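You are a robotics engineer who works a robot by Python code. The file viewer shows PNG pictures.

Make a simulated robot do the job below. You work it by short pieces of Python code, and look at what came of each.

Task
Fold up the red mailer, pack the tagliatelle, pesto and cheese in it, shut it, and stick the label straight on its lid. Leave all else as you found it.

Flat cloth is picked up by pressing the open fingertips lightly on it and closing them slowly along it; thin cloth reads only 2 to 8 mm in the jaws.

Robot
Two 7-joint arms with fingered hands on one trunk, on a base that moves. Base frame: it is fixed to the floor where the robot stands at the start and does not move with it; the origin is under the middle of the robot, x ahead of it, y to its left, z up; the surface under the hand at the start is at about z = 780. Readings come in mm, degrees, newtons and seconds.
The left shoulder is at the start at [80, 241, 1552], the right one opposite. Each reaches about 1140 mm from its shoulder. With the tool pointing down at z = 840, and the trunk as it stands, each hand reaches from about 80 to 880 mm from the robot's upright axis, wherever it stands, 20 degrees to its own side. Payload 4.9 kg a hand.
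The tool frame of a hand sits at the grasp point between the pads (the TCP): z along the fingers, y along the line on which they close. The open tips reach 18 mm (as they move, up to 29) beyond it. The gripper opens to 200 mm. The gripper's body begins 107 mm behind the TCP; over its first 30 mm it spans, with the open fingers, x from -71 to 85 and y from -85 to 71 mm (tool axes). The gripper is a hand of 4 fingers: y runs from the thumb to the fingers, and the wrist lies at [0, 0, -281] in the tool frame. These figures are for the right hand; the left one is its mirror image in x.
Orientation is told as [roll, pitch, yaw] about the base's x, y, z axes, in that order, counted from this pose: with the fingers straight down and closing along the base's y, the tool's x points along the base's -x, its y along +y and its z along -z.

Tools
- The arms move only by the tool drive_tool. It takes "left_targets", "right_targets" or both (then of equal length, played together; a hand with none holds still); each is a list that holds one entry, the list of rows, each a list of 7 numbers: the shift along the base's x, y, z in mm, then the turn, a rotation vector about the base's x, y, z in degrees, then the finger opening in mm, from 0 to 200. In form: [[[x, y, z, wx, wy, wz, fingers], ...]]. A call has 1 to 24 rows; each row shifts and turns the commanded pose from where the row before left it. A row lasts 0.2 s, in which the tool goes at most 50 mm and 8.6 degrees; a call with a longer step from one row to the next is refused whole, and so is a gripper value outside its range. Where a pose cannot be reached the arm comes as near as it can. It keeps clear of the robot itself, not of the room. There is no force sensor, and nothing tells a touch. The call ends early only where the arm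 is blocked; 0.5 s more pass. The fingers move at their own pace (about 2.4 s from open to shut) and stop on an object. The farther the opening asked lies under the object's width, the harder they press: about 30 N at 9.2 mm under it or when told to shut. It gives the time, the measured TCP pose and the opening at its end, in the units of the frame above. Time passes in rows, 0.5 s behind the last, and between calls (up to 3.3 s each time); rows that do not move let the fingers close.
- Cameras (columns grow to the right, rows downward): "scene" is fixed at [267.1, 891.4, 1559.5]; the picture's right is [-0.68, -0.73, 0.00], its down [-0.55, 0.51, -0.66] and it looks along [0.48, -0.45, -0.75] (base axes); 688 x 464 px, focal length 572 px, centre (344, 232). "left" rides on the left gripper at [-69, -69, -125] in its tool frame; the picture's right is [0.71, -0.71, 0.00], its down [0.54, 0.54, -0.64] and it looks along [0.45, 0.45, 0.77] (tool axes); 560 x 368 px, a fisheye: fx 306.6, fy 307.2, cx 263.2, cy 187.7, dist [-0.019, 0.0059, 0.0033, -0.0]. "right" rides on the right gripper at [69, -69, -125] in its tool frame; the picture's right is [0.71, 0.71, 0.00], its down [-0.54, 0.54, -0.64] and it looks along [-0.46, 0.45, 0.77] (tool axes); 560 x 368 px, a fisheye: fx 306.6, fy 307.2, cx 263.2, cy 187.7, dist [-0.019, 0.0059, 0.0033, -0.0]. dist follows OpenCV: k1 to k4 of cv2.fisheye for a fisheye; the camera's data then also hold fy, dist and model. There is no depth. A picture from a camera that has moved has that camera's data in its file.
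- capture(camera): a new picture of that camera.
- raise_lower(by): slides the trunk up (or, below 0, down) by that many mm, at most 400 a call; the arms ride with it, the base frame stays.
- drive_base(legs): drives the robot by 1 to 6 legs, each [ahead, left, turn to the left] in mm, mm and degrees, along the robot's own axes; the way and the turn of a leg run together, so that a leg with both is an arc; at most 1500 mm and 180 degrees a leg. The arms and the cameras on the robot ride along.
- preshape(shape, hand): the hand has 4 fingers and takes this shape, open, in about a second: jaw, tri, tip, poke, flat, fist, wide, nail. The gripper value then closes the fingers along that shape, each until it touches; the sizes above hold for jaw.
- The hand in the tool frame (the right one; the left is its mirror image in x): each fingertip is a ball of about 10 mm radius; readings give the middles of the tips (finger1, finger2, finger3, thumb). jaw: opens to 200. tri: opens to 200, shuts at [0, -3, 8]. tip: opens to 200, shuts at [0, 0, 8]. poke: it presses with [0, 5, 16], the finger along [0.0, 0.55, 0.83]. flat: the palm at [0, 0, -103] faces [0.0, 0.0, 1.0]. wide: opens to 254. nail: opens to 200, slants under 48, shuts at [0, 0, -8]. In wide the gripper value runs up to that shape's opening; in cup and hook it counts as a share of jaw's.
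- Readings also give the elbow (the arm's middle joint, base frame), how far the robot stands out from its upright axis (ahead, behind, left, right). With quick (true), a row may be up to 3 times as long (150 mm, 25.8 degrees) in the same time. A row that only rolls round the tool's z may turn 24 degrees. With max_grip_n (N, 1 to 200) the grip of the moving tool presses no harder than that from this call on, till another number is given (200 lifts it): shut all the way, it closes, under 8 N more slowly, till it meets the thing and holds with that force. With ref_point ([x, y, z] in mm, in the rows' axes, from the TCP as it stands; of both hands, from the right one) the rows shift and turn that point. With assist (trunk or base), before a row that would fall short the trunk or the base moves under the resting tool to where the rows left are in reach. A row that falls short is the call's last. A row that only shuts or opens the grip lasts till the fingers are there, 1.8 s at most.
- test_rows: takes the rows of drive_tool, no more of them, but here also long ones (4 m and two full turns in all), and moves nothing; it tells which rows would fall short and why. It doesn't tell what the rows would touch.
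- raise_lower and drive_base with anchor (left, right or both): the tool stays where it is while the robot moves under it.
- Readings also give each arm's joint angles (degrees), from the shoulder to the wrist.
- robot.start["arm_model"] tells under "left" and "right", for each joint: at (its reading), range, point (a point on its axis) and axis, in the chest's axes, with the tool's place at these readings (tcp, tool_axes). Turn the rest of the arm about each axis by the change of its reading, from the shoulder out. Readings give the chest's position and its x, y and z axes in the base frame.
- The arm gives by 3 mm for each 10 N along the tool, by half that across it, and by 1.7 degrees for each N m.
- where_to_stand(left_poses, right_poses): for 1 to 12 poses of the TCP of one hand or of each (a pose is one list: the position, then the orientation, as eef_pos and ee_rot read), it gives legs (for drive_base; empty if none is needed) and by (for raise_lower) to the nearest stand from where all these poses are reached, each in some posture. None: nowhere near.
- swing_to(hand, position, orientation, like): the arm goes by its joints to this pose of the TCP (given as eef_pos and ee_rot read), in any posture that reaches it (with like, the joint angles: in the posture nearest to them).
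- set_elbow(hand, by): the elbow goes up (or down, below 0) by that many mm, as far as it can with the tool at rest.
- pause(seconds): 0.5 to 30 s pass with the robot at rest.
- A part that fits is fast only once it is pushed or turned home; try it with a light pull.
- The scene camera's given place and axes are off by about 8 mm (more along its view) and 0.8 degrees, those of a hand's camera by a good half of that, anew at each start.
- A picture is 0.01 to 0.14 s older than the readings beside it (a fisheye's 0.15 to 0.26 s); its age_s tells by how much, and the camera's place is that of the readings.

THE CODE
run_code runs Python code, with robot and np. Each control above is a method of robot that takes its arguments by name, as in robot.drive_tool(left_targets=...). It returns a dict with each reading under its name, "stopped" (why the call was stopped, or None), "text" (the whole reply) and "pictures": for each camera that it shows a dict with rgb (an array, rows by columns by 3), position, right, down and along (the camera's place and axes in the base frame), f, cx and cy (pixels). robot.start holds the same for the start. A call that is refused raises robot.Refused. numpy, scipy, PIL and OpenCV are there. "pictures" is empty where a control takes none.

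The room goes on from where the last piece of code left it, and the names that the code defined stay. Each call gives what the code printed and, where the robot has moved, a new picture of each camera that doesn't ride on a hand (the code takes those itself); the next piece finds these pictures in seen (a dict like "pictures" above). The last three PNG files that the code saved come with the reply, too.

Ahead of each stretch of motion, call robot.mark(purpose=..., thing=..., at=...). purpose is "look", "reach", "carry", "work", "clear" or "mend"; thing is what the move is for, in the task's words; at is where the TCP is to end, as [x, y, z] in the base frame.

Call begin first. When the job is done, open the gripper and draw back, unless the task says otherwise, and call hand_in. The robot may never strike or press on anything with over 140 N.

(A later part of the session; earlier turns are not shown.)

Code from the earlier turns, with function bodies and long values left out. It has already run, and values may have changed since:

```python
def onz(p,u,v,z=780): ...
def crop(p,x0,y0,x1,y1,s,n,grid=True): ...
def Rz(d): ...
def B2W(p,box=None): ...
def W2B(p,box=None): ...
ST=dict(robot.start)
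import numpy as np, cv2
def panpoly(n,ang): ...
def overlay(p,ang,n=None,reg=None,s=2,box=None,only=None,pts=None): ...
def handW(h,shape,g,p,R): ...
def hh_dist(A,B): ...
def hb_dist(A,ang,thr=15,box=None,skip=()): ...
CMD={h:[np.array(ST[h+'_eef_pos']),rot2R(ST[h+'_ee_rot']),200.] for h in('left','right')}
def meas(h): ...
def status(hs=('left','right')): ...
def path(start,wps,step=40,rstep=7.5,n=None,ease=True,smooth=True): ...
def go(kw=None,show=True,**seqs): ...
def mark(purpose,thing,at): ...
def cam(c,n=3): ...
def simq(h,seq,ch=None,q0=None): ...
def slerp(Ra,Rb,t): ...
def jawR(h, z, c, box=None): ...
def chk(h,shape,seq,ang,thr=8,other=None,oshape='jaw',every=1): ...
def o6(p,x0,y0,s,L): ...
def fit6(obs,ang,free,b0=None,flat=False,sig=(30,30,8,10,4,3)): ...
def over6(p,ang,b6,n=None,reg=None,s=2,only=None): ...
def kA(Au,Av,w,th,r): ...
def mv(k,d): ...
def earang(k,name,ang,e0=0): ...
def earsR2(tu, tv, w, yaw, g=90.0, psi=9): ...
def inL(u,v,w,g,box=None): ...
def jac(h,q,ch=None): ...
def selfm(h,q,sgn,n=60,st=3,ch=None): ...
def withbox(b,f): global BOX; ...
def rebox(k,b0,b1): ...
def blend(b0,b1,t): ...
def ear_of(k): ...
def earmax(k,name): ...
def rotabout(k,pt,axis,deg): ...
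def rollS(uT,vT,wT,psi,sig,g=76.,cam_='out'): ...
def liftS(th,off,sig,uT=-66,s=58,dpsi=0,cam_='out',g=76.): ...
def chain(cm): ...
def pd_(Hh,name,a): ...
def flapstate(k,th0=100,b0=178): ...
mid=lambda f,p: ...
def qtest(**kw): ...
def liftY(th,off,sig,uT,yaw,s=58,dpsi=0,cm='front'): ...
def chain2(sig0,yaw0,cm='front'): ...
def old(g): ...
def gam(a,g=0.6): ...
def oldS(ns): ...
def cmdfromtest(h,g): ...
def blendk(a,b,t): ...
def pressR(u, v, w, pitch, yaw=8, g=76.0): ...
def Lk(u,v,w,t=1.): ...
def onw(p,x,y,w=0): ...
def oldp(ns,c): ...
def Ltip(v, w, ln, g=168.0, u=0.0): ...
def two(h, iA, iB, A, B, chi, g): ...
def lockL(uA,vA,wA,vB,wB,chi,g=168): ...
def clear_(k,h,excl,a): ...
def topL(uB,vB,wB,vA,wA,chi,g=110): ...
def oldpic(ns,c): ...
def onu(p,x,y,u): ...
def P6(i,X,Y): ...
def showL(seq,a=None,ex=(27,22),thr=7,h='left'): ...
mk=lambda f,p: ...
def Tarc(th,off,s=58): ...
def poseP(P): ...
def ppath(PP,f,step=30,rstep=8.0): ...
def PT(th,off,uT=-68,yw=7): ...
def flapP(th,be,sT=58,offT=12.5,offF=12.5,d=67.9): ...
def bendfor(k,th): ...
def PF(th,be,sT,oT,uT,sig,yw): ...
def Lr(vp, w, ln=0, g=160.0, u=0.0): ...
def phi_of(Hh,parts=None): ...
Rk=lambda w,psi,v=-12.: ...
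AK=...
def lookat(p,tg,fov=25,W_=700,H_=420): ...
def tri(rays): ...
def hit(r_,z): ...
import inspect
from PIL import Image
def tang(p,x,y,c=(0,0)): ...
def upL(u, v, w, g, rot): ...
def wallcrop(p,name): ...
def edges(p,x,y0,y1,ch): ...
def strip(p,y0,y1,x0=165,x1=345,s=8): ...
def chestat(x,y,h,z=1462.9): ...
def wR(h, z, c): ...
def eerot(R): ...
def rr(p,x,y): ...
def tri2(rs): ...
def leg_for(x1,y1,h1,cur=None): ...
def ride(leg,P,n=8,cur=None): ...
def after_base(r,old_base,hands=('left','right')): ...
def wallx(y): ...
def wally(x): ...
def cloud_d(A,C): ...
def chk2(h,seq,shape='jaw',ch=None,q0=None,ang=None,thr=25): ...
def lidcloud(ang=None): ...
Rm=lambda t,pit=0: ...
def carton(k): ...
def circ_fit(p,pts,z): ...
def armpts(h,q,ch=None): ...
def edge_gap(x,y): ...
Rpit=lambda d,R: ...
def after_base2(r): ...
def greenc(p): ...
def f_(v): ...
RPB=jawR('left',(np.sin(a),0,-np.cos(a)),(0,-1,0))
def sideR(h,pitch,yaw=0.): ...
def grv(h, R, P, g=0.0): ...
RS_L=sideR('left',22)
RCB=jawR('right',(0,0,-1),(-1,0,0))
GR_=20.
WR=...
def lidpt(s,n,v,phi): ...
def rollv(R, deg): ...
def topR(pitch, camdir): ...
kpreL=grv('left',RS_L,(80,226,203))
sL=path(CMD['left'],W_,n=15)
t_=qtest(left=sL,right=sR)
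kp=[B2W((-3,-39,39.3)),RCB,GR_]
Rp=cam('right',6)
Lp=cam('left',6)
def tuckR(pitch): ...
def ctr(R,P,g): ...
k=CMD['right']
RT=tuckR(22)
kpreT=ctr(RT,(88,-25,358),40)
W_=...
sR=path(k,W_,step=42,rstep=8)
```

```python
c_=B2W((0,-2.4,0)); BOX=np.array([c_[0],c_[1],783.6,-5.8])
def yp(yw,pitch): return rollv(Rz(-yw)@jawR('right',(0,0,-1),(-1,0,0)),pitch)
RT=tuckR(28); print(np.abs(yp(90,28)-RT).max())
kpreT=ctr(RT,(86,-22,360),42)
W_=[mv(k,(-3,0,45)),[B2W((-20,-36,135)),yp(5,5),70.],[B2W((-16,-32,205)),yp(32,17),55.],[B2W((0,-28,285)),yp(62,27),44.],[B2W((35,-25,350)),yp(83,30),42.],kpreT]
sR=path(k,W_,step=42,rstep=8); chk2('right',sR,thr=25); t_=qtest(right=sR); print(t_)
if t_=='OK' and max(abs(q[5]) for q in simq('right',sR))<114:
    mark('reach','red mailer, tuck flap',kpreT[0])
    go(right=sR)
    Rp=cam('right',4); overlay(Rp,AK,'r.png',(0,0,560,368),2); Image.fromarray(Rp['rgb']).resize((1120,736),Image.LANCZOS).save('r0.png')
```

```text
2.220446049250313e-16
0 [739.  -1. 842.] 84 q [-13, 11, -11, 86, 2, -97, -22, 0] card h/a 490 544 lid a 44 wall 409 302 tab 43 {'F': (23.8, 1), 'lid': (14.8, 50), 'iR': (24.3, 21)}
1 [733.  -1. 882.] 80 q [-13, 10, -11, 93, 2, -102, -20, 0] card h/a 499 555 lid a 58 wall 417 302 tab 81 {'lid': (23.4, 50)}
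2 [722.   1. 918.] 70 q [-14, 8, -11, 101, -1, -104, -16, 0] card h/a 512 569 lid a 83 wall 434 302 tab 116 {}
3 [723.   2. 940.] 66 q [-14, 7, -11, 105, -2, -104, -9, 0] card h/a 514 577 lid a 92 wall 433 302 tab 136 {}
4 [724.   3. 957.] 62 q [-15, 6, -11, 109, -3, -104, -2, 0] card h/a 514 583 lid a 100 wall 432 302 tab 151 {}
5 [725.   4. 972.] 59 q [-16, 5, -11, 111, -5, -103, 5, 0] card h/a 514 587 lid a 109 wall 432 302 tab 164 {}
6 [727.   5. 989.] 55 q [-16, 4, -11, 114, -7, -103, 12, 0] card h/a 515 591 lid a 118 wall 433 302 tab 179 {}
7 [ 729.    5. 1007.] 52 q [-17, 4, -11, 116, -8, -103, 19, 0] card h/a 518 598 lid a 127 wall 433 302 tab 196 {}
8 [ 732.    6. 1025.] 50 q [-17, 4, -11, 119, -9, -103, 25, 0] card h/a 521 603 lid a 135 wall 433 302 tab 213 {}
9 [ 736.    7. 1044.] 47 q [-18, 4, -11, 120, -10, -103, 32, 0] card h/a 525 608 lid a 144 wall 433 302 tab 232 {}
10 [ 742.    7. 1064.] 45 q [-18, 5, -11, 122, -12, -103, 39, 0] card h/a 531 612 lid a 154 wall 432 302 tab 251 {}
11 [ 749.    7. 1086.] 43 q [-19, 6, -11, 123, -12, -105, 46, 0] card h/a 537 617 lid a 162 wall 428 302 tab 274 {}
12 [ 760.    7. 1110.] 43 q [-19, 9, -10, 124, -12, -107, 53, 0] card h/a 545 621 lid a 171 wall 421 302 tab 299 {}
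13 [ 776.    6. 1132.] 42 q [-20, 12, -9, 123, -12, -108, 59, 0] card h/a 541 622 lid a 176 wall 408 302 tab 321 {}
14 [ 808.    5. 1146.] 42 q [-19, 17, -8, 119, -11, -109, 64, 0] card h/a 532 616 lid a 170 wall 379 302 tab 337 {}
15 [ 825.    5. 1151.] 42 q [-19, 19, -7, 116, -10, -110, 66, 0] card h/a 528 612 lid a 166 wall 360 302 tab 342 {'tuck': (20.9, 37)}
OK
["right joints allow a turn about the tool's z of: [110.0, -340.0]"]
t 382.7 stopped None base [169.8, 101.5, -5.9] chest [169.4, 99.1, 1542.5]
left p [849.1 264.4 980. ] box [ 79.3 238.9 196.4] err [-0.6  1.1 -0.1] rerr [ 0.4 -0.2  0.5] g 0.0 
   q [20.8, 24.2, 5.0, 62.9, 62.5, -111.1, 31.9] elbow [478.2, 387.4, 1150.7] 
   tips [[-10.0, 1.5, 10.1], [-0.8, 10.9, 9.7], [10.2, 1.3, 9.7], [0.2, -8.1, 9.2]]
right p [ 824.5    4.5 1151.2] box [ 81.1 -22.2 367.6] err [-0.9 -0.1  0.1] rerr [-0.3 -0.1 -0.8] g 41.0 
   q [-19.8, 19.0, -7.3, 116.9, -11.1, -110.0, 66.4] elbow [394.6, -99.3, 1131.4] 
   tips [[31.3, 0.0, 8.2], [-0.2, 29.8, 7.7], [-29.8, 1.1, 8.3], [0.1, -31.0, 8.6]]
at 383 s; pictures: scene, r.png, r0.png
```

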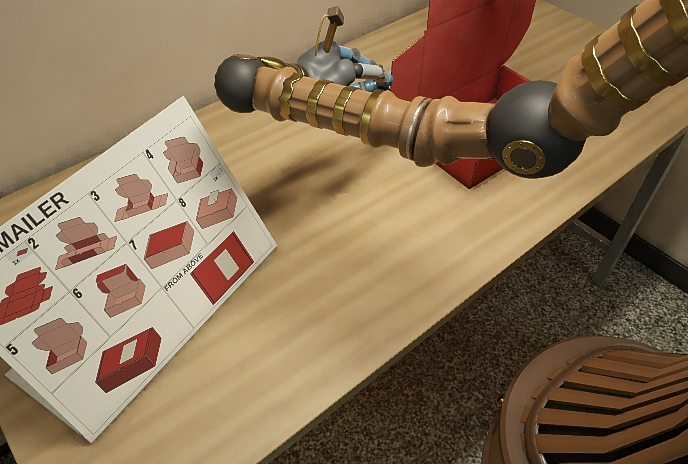

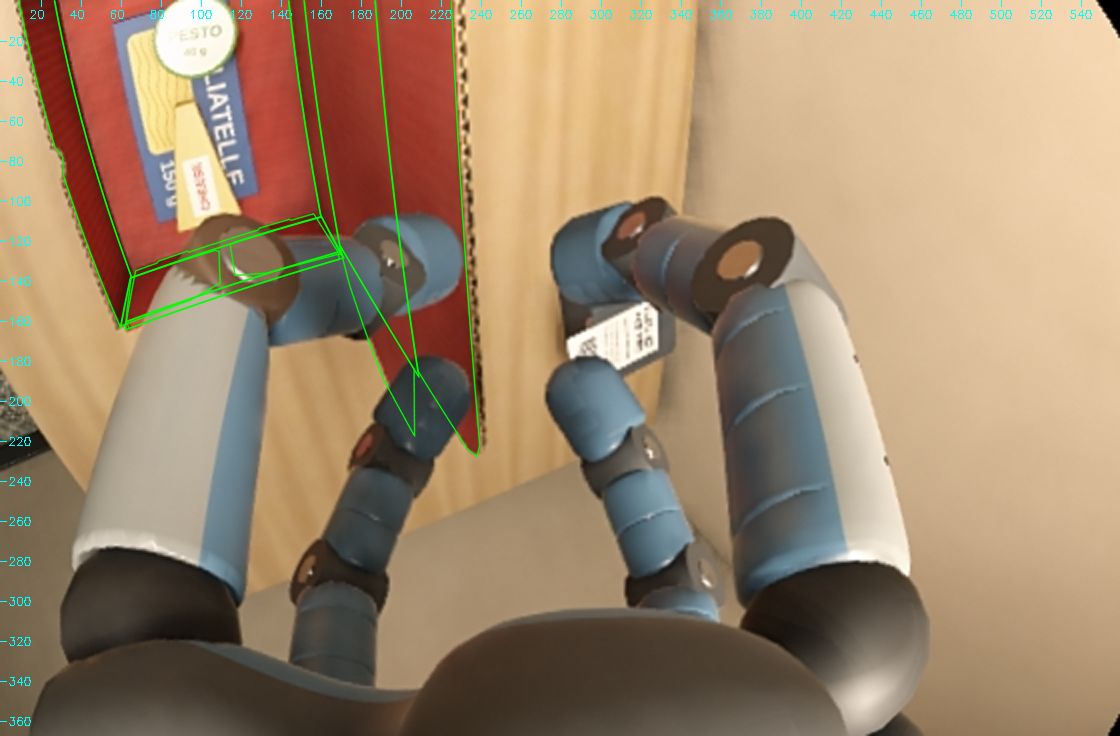

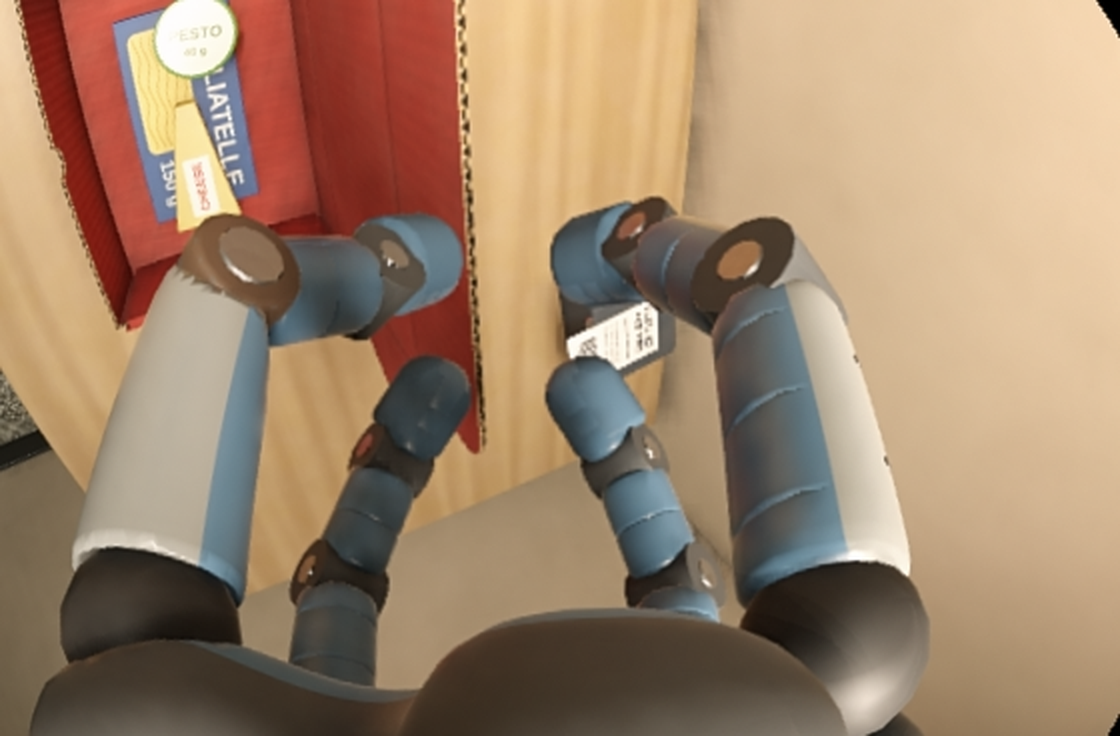

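```python
E_=[W2B(onz(Rp,x,y,783.6+327)).round(1) for x,y in [(231,20),(234,80),(238,160),(241,215)]]; print(E_)
print(panpoly('tuck',AK)[3])
u0=float(np.mean([e[0] for e in E_[1:3]])); print(u0)
def tuckpose(th,ph,y,g=0.,d=63.,v=-22.):
    a=np.radians(th); return ctr(tuckR(y),lidpt(168+d*np.cos(a),d*np.sin(a),v,ph),g)
kin=ctr(RT,(u0+0.5,-22,314),42)
sIn=path(CMD['right'],[ctr(RT,(u0-1,-22,340),42),kin],step=18)
chk('right','jaw',sIn,AK,thr=15)
PT_=[(0,-0.5,28),(9,2,28),(20,2,31),(32,1,36),(45,0,43),(58,-1,50),(71,-1,57),(84,-1.5,64),(96,-2,70),(108,-2,76),(119,-2,81)]
sF=[tuckpose(*p) for p in PT_[1:]]
Q=simq('right',sIn+sF)
for p,k_,q in zip(PT_[1:],sF,Q[len(sIn):]):
    A_=dict(AK); A_['tuck']=p[0]; A_['lid']=p[1]-0.5
    H_=handW('right','jaw',12,k_[0],k_[1]); print(p,W2B(k_[0]).round(),q.round(),hb_dist(H_[~np.isin(H_[:,4],(7,17,27,37))],A_,14))
print(qtest(right=sIn+sF))
```

```text
[array([ 90.4,  54.5, 327. ]), array([ 90.6,  18.1, 327. ]), array([ 90.2, -39.8, 327. ]), array([ 89.4, -93.2, 327. ])]
[  87.4  -100.    326.99]
90.4
0 [ 84. -22. 360.] 42 {'tuck': (14.4, 37)} tab 335 27 
1 [ 86. -22. 344.] 42 {'tuck': (7.3, 37)} tab 319 27 
2 [ 87. -22. 328.] 42 {'tuck': (6.1, 37)} tab 303 27 
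3 [ 87. -22. 322.] 42 {'tuck': (5.9, 37)} tab 296 27 
(9, 2, 28) [ 64. -22. 320.] [ -20.   14.   -7.  116.  -11. -104.   67.    0.] {'tuck': (1.5, 2)}
(20, 2, 31) [ 52. -22. 317.] [ -20.   11.   -8.  119.  -13. -101.   68.    0.] {'tuck': (2.9, 12)}
(32, 1, 36) [ 44. -22. 311.] [-21.   6.  -9. 121. -16. -95.  69.   0.] {'tuck': (3.8, 2)}
(45, 0, 43) [ 36. -22. 302.] [-21.   1. -10. 123. -21. -85.  71.   0.] {'tuck': (4.3, 2)}
(58, -1, 50) [ 30. -22. 291.] [-22.  -5. -11. 123. -26. -75.  74.   0.] {'tuck': (4.6, 22)}
(71, -1, 57) [ 23. -22. 277.] [-23. -10. -12. 122. -33. -64.  80.   0.] {'tuck': (3.7, 22)}
(84, -1.5, 64) [ 20. -22. 263.] [-23. -13. -12. 119. -42. -53.  87.   0.] {'tuck': (2.8, 22)}
(96, -2, 70) [ 21. -22. 249.] [-23. -15. -13. 114. -52. -45.  97.   0.] {'tuck': (1.8, 32)}
(108, -2, 76) [ 23. -22. 236.] [-21. -16. -14. 109. -65. -38. 110.   0.] {'tuck': (0.5, 22)}
(119, -2, 81) [ 27. -22. 224.] [-20. -16. -14. 104. -80. -35. 124.   0.] {'tuck': (-0.8, 22)}
OK
at 383 s; pictures: scene
```

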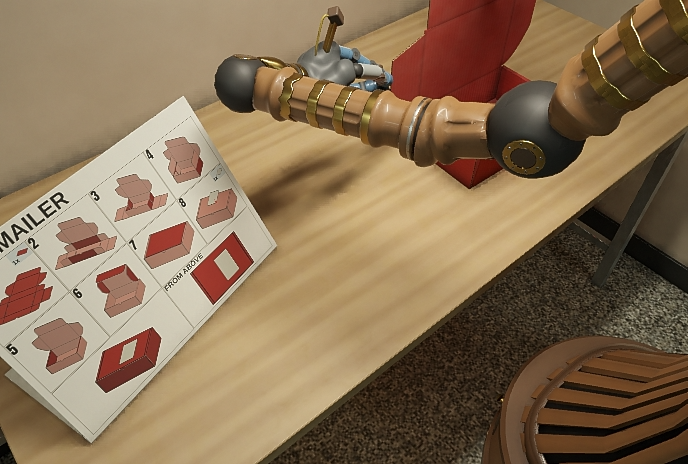

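```python
mark('work','red mailer, tuck flap',sF[-1][0])
go(right=sIn+[[kin[0],kin[1],0.]],kw=dict(max_grip_n=18),show=False); status(('right',))
Rp=cam('right',2); Image.fromarray(Rp['rgb']).resize((1120,736),Image.LANCZOS).save('r0.png')
if ST['right_gripper_width']>4:
    go(right=sF[:4])
    Rp=cam('right',3); A_=dict(AK); A_['tuck']=45; A_['lid']=-0.5; overlay(Rp,A_,'r.png',(0,0,560,368),2)
    Lp=cam('left',3); overlay(Lp,A_,'l.png',(150,0,450,200),4)
```

```text
["right joints allow a turn about the tool's z of: [110.0, -340.0]"]
t 385.3 stopped None base [169.8, 101.5, -5.8] chest [170.3, 99.1, 1542.3]
right p [ 831.4    5.8 1103.2] box [ 87.9 -20.2 319.6] err [ 1.1  1.7 -1.9] rerr [-0.3  0.2 -0.7] g 10.5 
   q [-19.5, 16.1, -7.1, 113.3, -10.9, -103.8, 67.1] elbow [373.3, -104.7, 1125.5] 
   tips [[14.3, 1.1, 7.1], [1.8, 13.8, 6.6], [-12.3, -1.7, 5.5], [-0.3, -12.2, 7.1]]
["right joints allow a turn about the tool's z of: [100.0, -240.0]"]
t 386.9 stopped None base [169.7, 101.5, -5.8] chest [165.3, 99.3, 1544.0]
left p [848.6 263.2 979.6] box [ 79.  237.6 196. ] err [-1.1 -0.1 -0.5] rerr [ 0.4 -0.2  0.5] g 0.0 
   q [20.8, 24.5, 4.9, 62.2, 62.4, -110.9, 31.7] elbow [482.4, 390.3, 1153.7] 
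   tips [[-10.0, 1.5, 10.1], [-0.8, 10.9, 9.7], [10.2, 1.3, 9.7], [0.2, -8.1, 9.2]]
right p [ 777.9   10.9 1090. ] box [ 34.1 -20.5 306.4] err [-1.4  1.6  4.6] rerr [-0.2  0.3 -0.6] g 10.0 
   q [-21.9, 0.8, -10.5, 123.6, -21.5, -86.7, 71.4] elbow [262.3, -130.1, 1096.7] 
   tips [[13.0, 1.1, 5.9], [0.9, 11.3, 7.1], [-10.3, -1.5, 6.0], [-0.2, -11.4, 7.0]]
at 387 s; pictures: scene, r0.png, r.png, l.png
```

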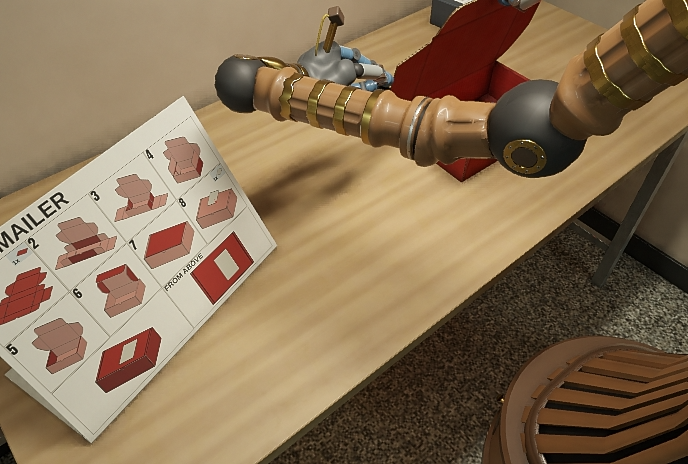

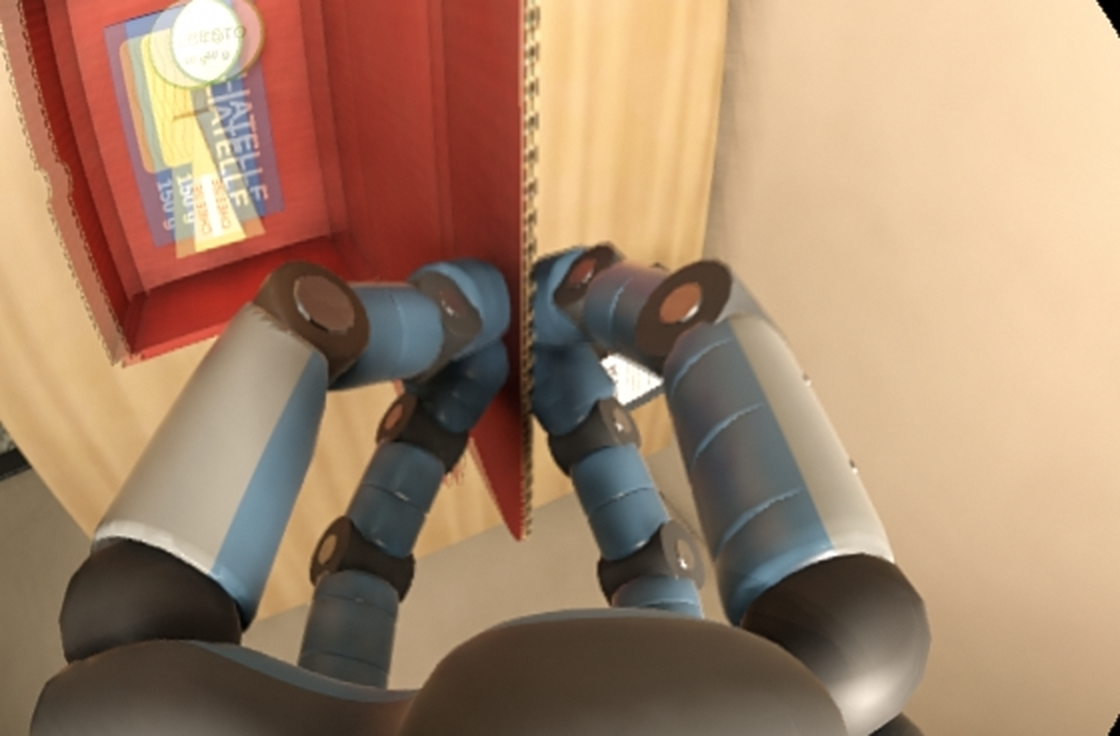

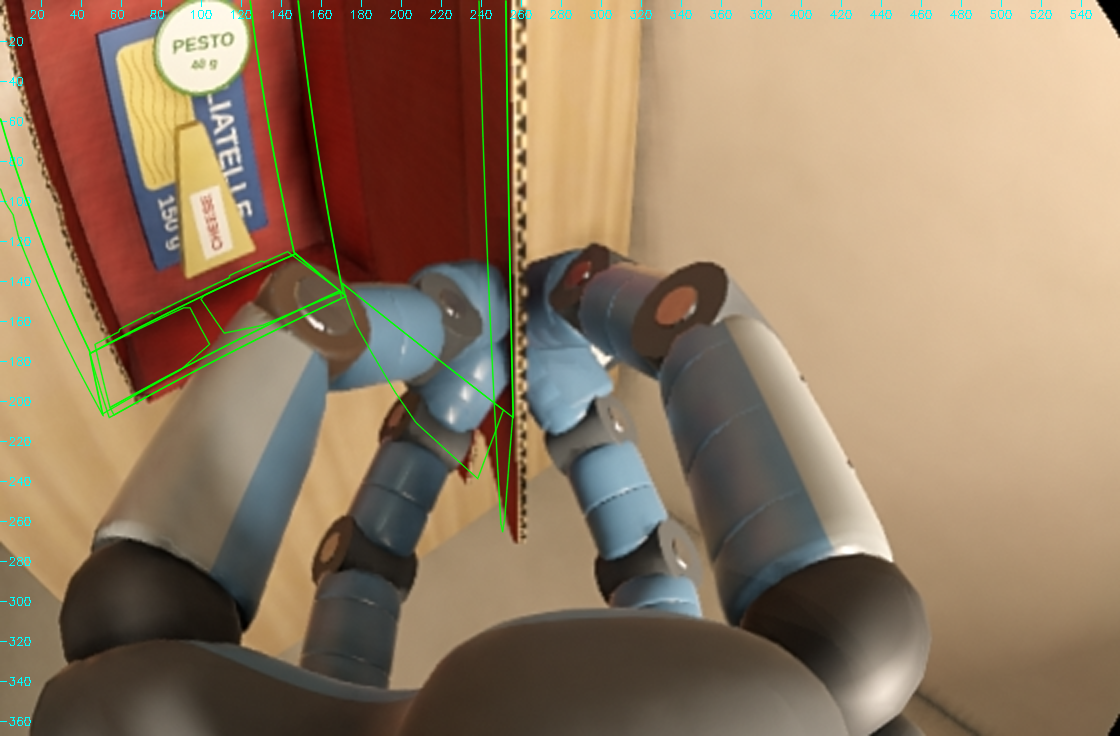

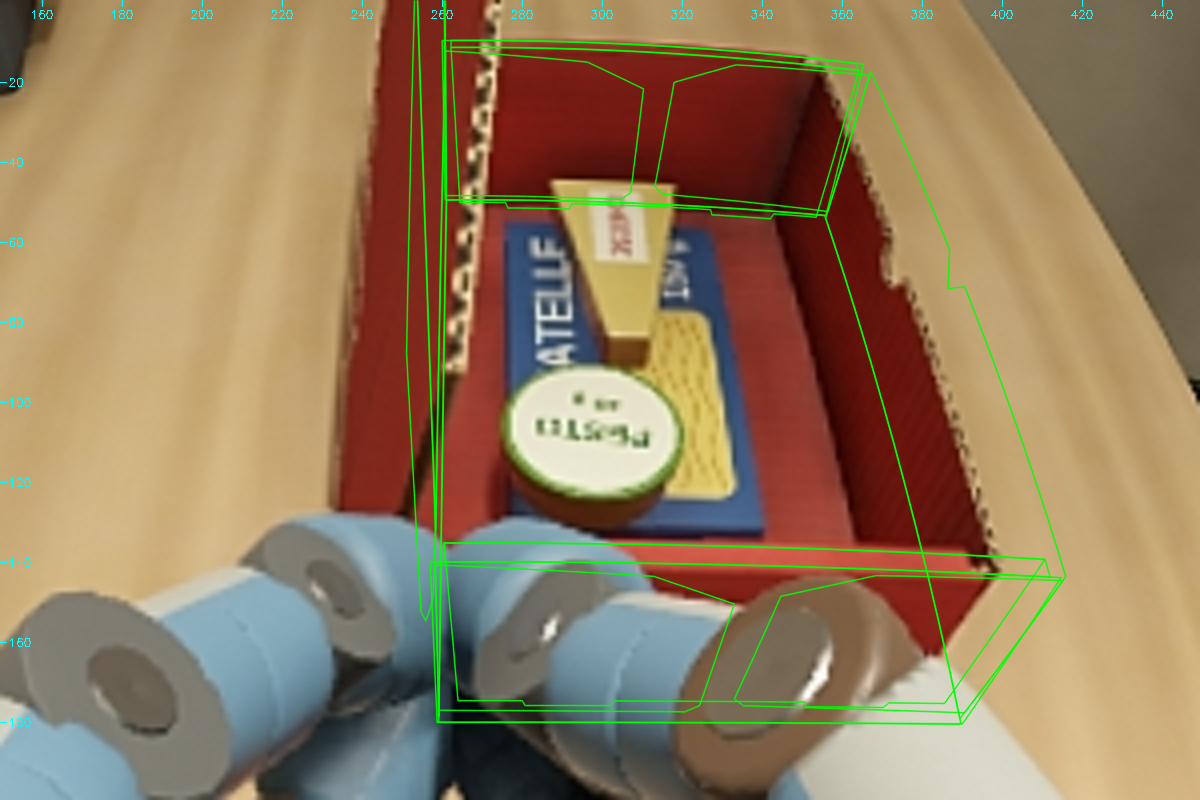

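```python
Rp=cam('right',5); Lp=cam('left',5); S=cam('scene',5); status(('right',))
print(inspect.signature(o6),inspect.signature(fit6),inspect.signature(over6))
crop(S,380,0,560,120,7,'a.png')
crop(Rp,100,0,300,290,4,'b.png')
```

```text
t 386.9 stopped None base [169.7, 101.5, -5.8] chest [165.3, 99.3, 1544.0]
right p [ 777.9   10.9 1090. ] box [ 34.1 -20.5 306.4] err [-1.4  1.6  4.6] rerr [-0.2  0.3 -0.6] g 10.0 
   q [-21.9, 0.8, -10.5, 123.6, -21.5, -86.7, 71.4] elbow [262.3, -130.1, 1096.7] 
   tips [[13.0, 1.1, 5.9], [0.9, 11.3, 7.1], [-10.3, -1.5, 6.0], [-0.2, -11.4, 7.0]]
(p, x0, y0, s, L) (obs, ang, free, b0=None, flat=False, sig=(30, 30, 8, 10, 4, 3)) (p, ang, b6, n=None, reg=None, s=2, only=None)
at 387 s; pictures: a.png, b.png
```

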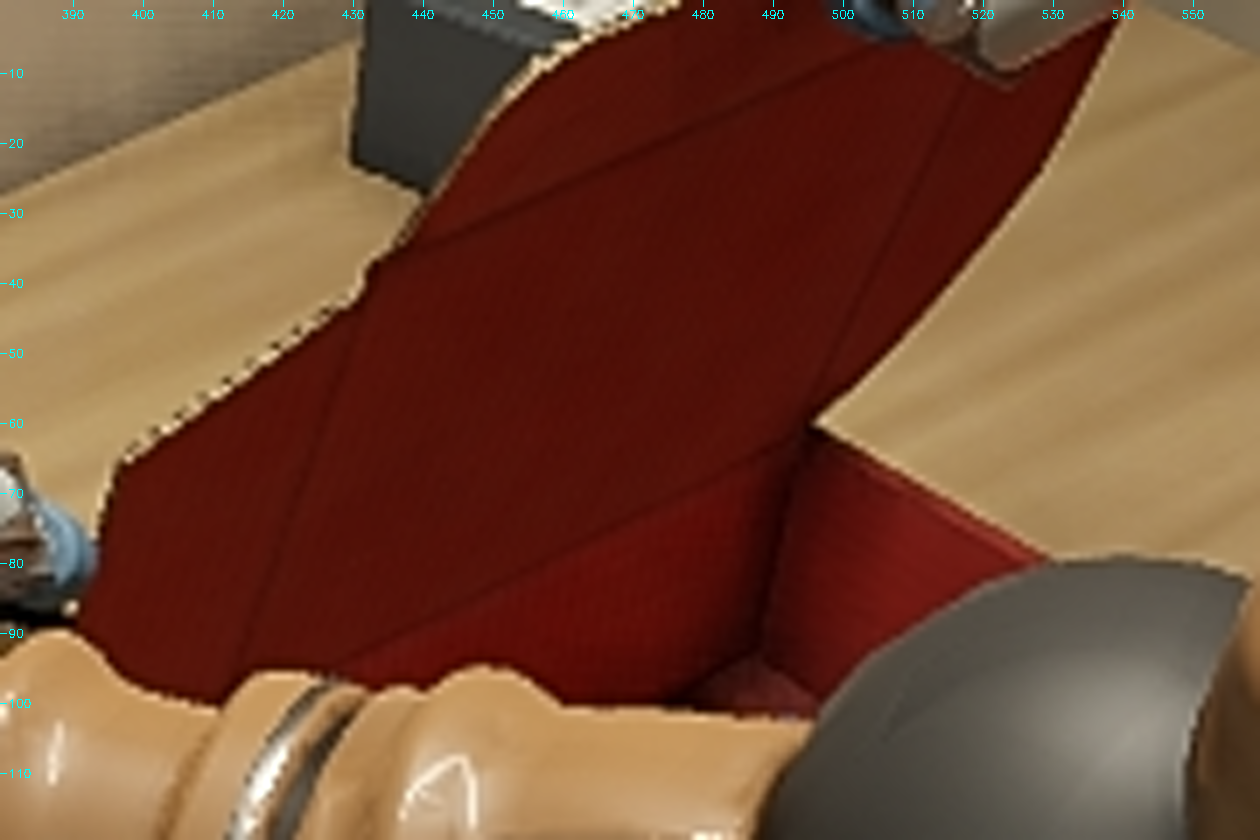

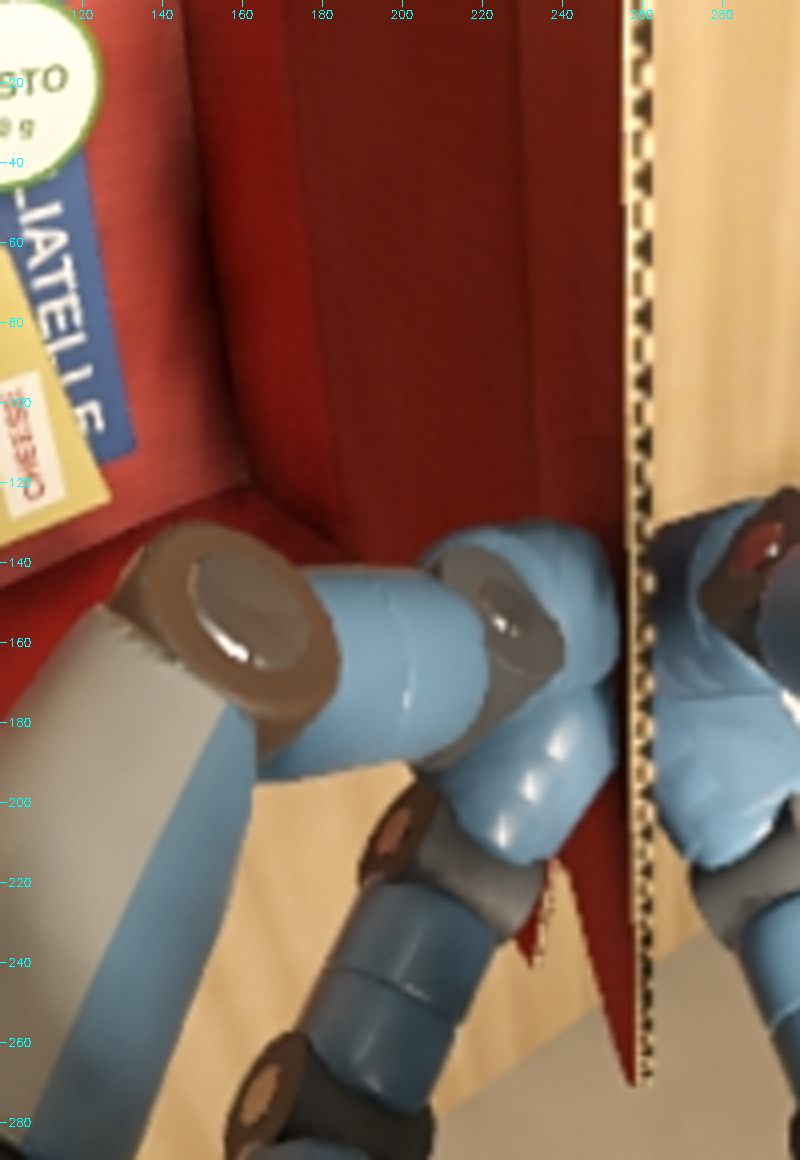

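```python
ob=o6(S,0,0,1,[('dL',(304,195,0),396.5,66),('dL',(330,121,0),431,41.5),('B',(169,-126,0),495.5,60),('floor',(86,-126,0),488,92.5),('tuck',[(337,-117,0),(337,117,0)],470,21.5),('tuck',[(337,-117,0),(337,117,0)],500,8.3),('tuck',[(413,-100,0),(413,100,0)],470,2.3),('tuck',(398,117,0),449.5,16.5),('dR',(241,-195,0),528.5,24)])
ob+=o6(Rp,0,0,1,[('floor',(85,-126,0),162,120.5),('tuck',[(337,-117,0),(337,117,0)],230,20),('tuck',[(337,-117,0),(337,117,0)],233,120),('tuck',[(413,-100,0),(413,100,0)],259,20),('tuck',[(413,-100,0),(413,100,0)],260,240),('lid',[(169,-121,0),(169,121,0)],173,20),('lid',[(169,-121,0),(169,121,0)],183,120),('floor',[(85,-126,0),(85,126,0)],146,10),('dR',(304,-195,0),233,241),('F',(-168,-130,0),67,199)])
ob+=o6(Lp,0,0,1,[('dL',(241,195,0),263.3,92.5),('dL',[(241,195,0),(304,195,0)],271.5,10),('F',(-168,130,0),398,142.5),('F',(-158,0,0),372.5,71),('floor',(-85,-126,0),343,53.5)])
A_=dict(AK); A_.update(tuck=30,lid=12,dL=0,dR=0)
b6,aT=fit6(ob,A_,['lid','tuck','dL','dR','B','F'],flat=True); print(b6,aT)
```

```text
b6 [773.33  28.66 783.6   -6.55   0.     0.  ] sd [1.28 0.97 9.6  0.31 4.8  3.6 ] {'lid': (10.8, 1.6), 'tuck': (14.3, 0.8), 'dL': (-4.6, 1.1), 'dR': (-3.3, 1.4), 'B': (92.9, 1.2), 'F': (83.3, 1.3)} res [ 3.8  2.3  1.4  1.5  1.   0.8  1.3  3.4  0.4  1.1  0.1  0.6  0.2  1.   1.6  0.2  0.5  1.5  2.4 63.2  1.5  0.9  1.5  0.9]
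[773.33  28.66 783.6   -6.55   0.     0.  ] {'B': 92.92691067522325, 'lid': 10.822248729650484, 'F': 83.34608276831389, 'eFL': 90.0, 'eBL': 90.0, 'oL': 90.0, 'sL': 90.0, 'iL': 90.0, 'eBR': 90.0, 'eFR': 90.0, 'oR': 90.0, 'sR': 90.0, 'iR': 90.0, 'tuck': 14.340883732105073, 'dL': -4.579524787010226, 'dR': -3.317615039917105}
at 387 s; pictures: none, as the robot has not moved
```

```python
ob2=[o for i,o in enumerate(ob) if i!=20]
print(len(ob)); 
b6,aT=fit6(ob2,A_,['lid','tuck','dL','dR','B','F'],flat=True)
```

```text
24
b6 [773.28  29.2  783.6   -6.56   0.     0.  ] sd [1.3  0.96 9.6  0.3  4.8  3.6 ] {'lid': (11.7, 1.5), 'tuck': (14.0, 0.8), 'dL': (12.1, 1.5), 'dR': (-3.2, 1.3), 'B': (92.3, 1.2), 'F': (83.6, 1.3)} res [ 7.8  2.   1.5  1.6  0.9  0.7  1.3  3.2  0.6  1.3  0.3  0.4  0.1  1.   1.   0.3  0.6  1.2  2.1 59.1  0.7  1.4  0.9]
at 387 s; pictures: none, as the robot has not moved
```

```python
ob2=ob[:19]+o6(Lp,0,0,1,[('dL',(304,195,0),263.3,92.5),('dL',[(304,195,0),(330,121,0)],271.5,10)])+ob[21:]
b6,aT=fit6(ob2,A_,['lid','tuck','dL','dR','B','F'],flat=True)
over6(S,aT,b6,'a.png',(380,0,600,200),5); over6(Lp,aT,b6,'l.png',(150,0,450,200),4)
BT_=np.array(b6[:4]); print(W2B(meas('right')[0]+meas('right')[1]@[0,0,7],BT_), np.array(panpoly('tuck',aT))[[0,3]])
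```

```text
b6 [773.34  30.63 783.6   -6.47   0.     0.  ] sd [1.33 0.73 9.6  0.27 4.8  3.6 ] {'lid': (12.6, 1.5), 'tuck': (13.4, 0.8), 'dL': (0.8, 0.9), 'dR': (-2.8, 1.4), 'B': (91.8, 1.2), 'F': (83.9, 1.3)} res [0.7 1.5 2.2 2.1 0.8 0.6 1.2 2.8 1.  2.  0.8 0.1 0.  0.9 0.4 0.9 0.7 0.4 1.4 1.  0.1 0.8 1.1 1.1]
[ 11.5  -19.1  301.26] [[  41.85 -117.    245.73]
 [   6.43 -100.    312.97]]
at 387 s; pictures: a.png, l.png
```

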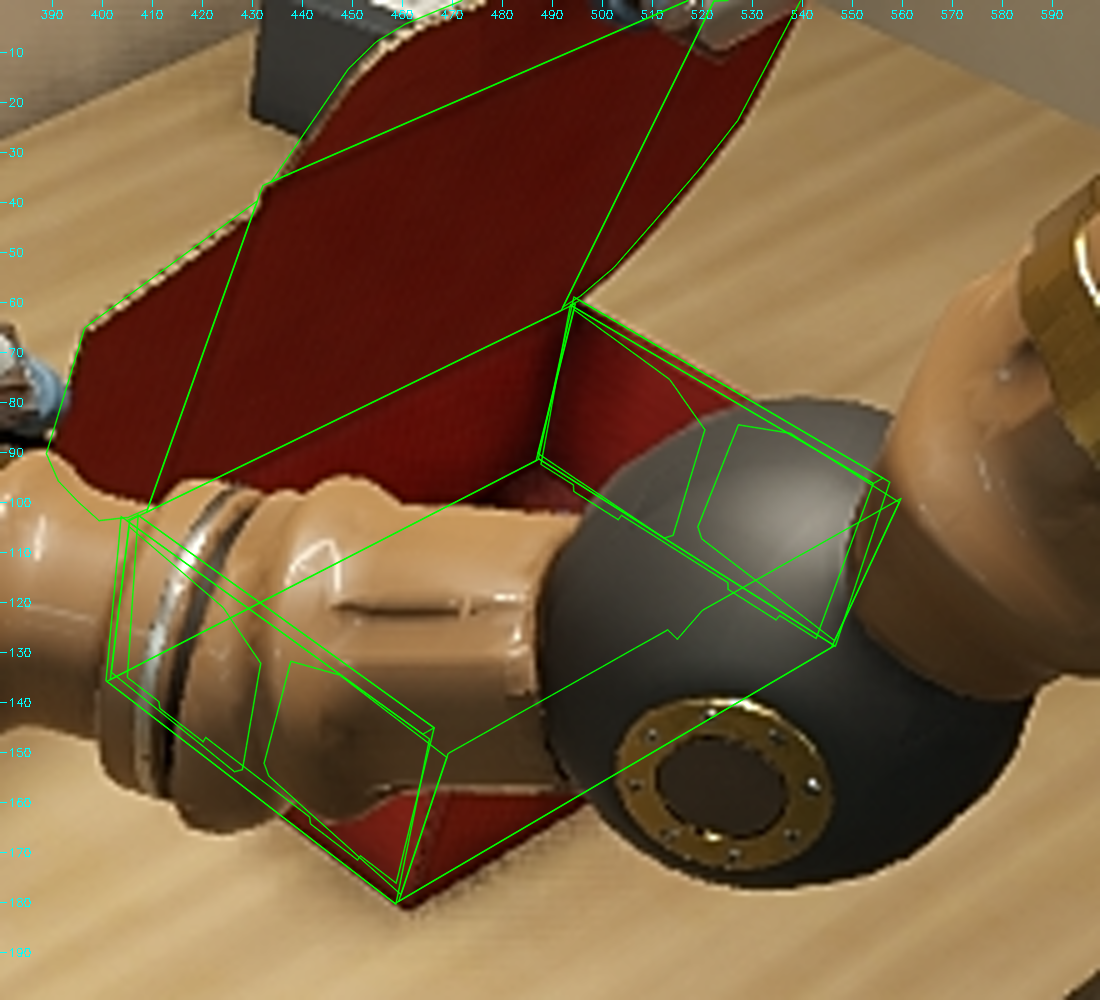

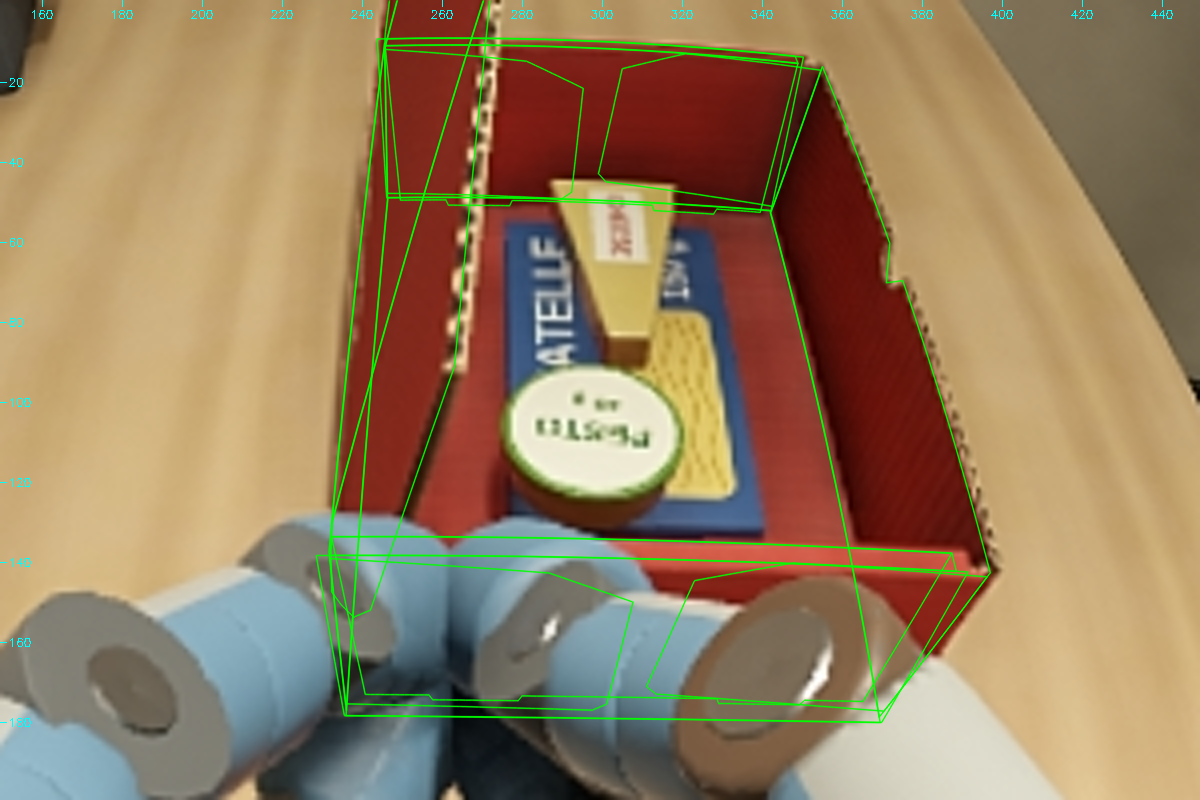

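```python
BOX=np.array([772.3,31.,783.6,-6.3]); AT=dict(aT); AT['F']=86
RS_L=sideR('left',22)
def lowtips(h,R,P,g=0.):
    mx=1 if h=='right' else -1; return [B2W(P)-R@np.array([-mx*5,5,9.7]),R,g]
kP=lowtips('left',RS_L,(-42,129,91.5)); k=CMD['left']; print(W2B(k[0]))
W_=[lowtips('left',RS_L,(5,228,170)),lowtips('left',RS_L,(-38,175,128)),lowtips('left',RS_L,(-42,131,106)),lowtips('left',RS_L,(-42,129,96))]
sL=path(k,W_,step=32)+[kP]
chk('left','jaw',sL,AT,thr=25,other=[CMD['right']]); print(simq('left',sL)[:,5].round(),qtest(left=sL))
```

```text
[ 51.4  239.36 196.51]
0 [ 37. 238. 193.] 0 {'dL': (23.1, 7)} tab 170 11 (232.3, 30, 51)
1 [ 12. 235. 183.] 0 {} tab 161 11 (228.9, 30, 51)
2 [ -9. 228. 171.] 0 {} tab 149 11 (224.3, 51, 51)
3 [-26. 209. 156.] 0 {} tab 134 11 (208.2, 51, 51)
4 [-37. 186. 141.] 0 {} tab 119 11 (192.5, 51, 51)
5 [-41. 160. 130.] 0 {} tab 107 11 (176.8, 51, 51)
6 [-42. 138. 117.] 0 {'eFL': (16.2, 27), 'oL': (11.6, 12), 'sL': (10.8, 17), 'iL': (13.3, 17)} tab 94 11 (167.7, 51, 51)
7 [-42. 135. 106.] 0 {'eFL': (5.7, 27), 'oL': (1.0, 22), 'sL': (0.2, 17), 'iL': (2.7, 27)} tab 83 11 (173.4, 51, 51)
8 [-42. 135. 102.] 0 {'eFL': (1.2, 27), 'oL': (-2.8, 22), 'sL': (-4.3, 17), 'iL': (-1.2, 27)} tab 79 11 (176.6, 51, 51)
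[-111. -112. -112. -111. -109. -106. -103. -102. -102.] OK
at 387 s; pictures: scene
```

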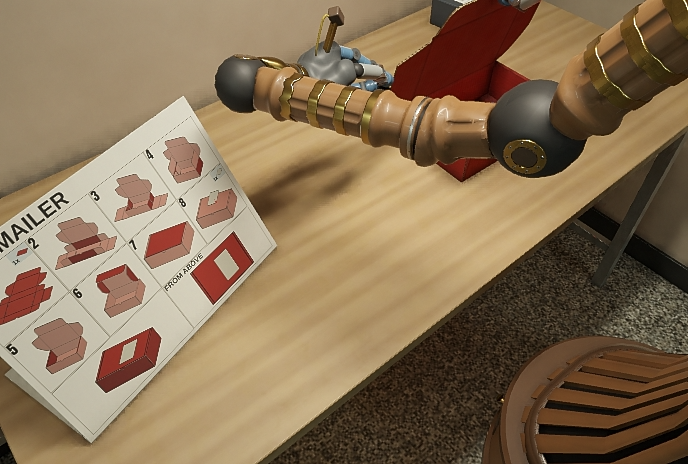

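```python
mark('reach','red mailer, left wall',kP[0])
go(left=sL,kw=dict(max_grip_n=30))
Lp=cam('left',3); overlay(Lp,AT,'l.png',(0,0,560,368),2)
def tuckpose(th,ph,y,g=0.,d=63.,v=-19.5):
    a=np.radians(th); P=lidpt(168+d*np.cos(a),d*np.sin(a),v,ph)+[-1.5,0,0]; R=tuckR(y); return [B2W(P)-R@np.array([0,0,7.]),R,g]
print(W2B(CMD['right'][0]+CMD['right'][1]@[0,0,7]))
PT_=[(34,7,45),(46,3,48),(58,0,52),(71,-2,58),(84,-4,64),(96,-5,70),(107,-5,76),(117,-5,81)]
sF=[tuckpose(*p) for p in PT_]
for p,k_,q in zip(PT_,sF,simq('right',sF)):
    print(p,W2B(k_[0]+k_[1]@[0,0,7]).round(),q.round(),round(hh_dist(handW('right','jaw',12,k_[0],k_[1]),handW('left','jaw',0,kP[0],kP[1]))[0]))
print(qtest(right=sF))
```

```text
["left joints allow a turn about the tool's z of: [200.0, -140.0]"]
t 389.1 stopped None base [169.9, 101.5, -5.9] chest [165.2, 99.0, 1544.0]
left p [745.  170.4 887.2] box [-42.4 135.6 103.6] err [-0.4  0.3  1.9] rerr [ 0.2 -0.3  0.5] g 0.0 
   q [15.1, 9.1, 2.8, 70.6, 64.0, -101.8, 28.3] elbow [379.8, 348.6, 1109.8] 
   tips [[-8.9, 0.4, 9.3], [0.0, 9.9, 9.4], [8.8, 0.0, 9.5], [-0.2, -7.8, 8.8]]
right p [ 778.2   10.8 1089.5] box [  8.1 -19.4 305.9] err [-1.1  1.5  4.1] rerr [-0.2  0.1 -0.7] g 9.5 
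   q [-21.9, 0.7, -10.5, 123.5, -21.6, -86.4, 71.5] elbow [258.7, -130.5, 1097.1] 
   tips [[13.0, 1.1, 5.9], [0.9, 11.3, 7.1], [-10.9, -0.7, 6.2], [-0.2, -11.4, 7.0]]
[ 14.1  -20.79 296.64]
(34, 7, 45) [ 23. -20. 297.] [-22.   1. -10. 122. -22. -83.  72.   0.] 172
(46, 3, 48) [ 28. -19. 292.] [-22.  -1. -10. 121. -24. -78.  73.   0.] 164
(58, 0, 52) [ 31. -19. 284.] [-22.  -3. -10. 120. -27. -72.  75.   0.] 155
(71, -2, 58) [ 32. -19. 273.] [-22.  -6. -11. 118. -32. -62.  80.   0.] 143
(84, -4, 64) [ 34. -19. 262.] [-22.  -9. -11. 115. -40. -53.  86.   0.] 131
(96, -5, 70) [ 36. -19. 249.] [-22. -11. -12. 111. -49. -45.  95.   0.] 122
(107, -5, 76) [ 38. -19. 237.] [-21. -12. -12. 106. -63. -38. 108.   0.] 117
(117, -5, 81) [ 41. -19. 227.] [-21. -12. -13. 101. -77. -35. 122.   0.] 101
OK
at 389 s; pictures: scene, l.png
```

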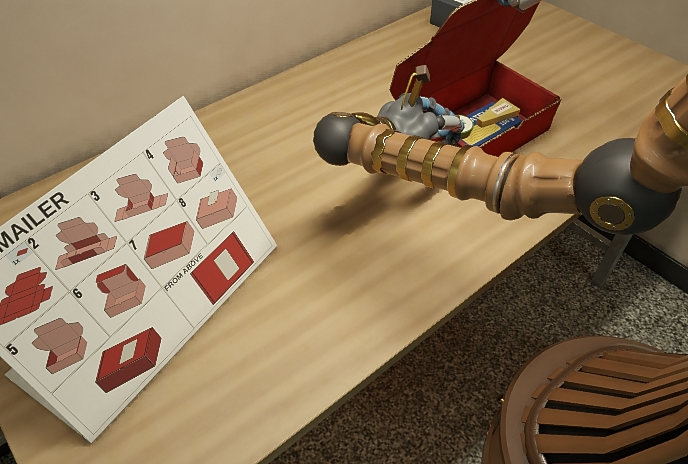

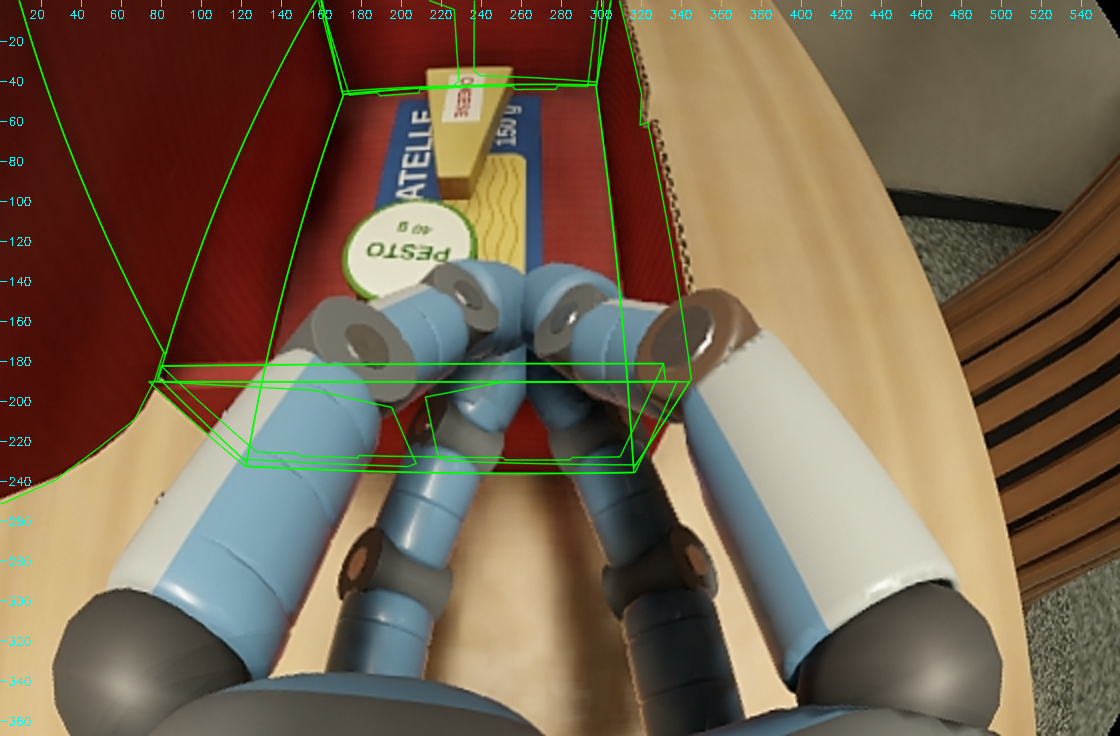

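```python
mark('work','red mailer, tuck flap',sF[-1][0])
go(right=sF[:4])
S=cam('scene',3); Rp=cam('right',3)
A_=dict(AT); A_.update(tuck=68,lid=-2,B=90.5)
overlay(S,A_,'a.png',(370,0,600,200),5); overlay(Rp,A_,'r.png',(0,0,560,368),2)
```

```text
["right joints allow a turn about the tool's z of: [90.0, -250.0]"]
t 390.4 stopped None base [169.9, 101.5, -5.8] chest [165.8, 98.9, 1543.8]
left p [745.  170.4 887.1] box [-42.4 135.6 103.5] err [-0.4  0.3  1.8] rerr [ 0.2 -0.2  0.4] g 0.0 
   q [15.1, 9.2, 2.8, 70.6, 63.9, -101.8, 28.3] elbow [379.8, 348.6, 1109.8] 
   tips [[-8.9, 0.4, 9.3], [0.0, 9.9, 9.4], [8.8, 0.0, 9.5], [-0.2, -7.8, 8.8]]
right p [ 795.4    8.6 1064.3] box [ 25.4 -19.7 280.7] err [-0.2 -0.2  3.5] rerr [ 0.  -0.3 -0.6] g 10.2 
   q [-22.7, -6.7, -11.3, 118.8, -33.8, -62.9, 80.7] elbow [203.6, -143.8, 1097.2] 
   tips [[11.6, -0.7, 6.1], [0.2, 11.6, 5.5], [-10.3, -1.8, 4.6], [-0.2, -11.4, 7.0]]
at 390 s; pictures: scene, a.png, r.png
```

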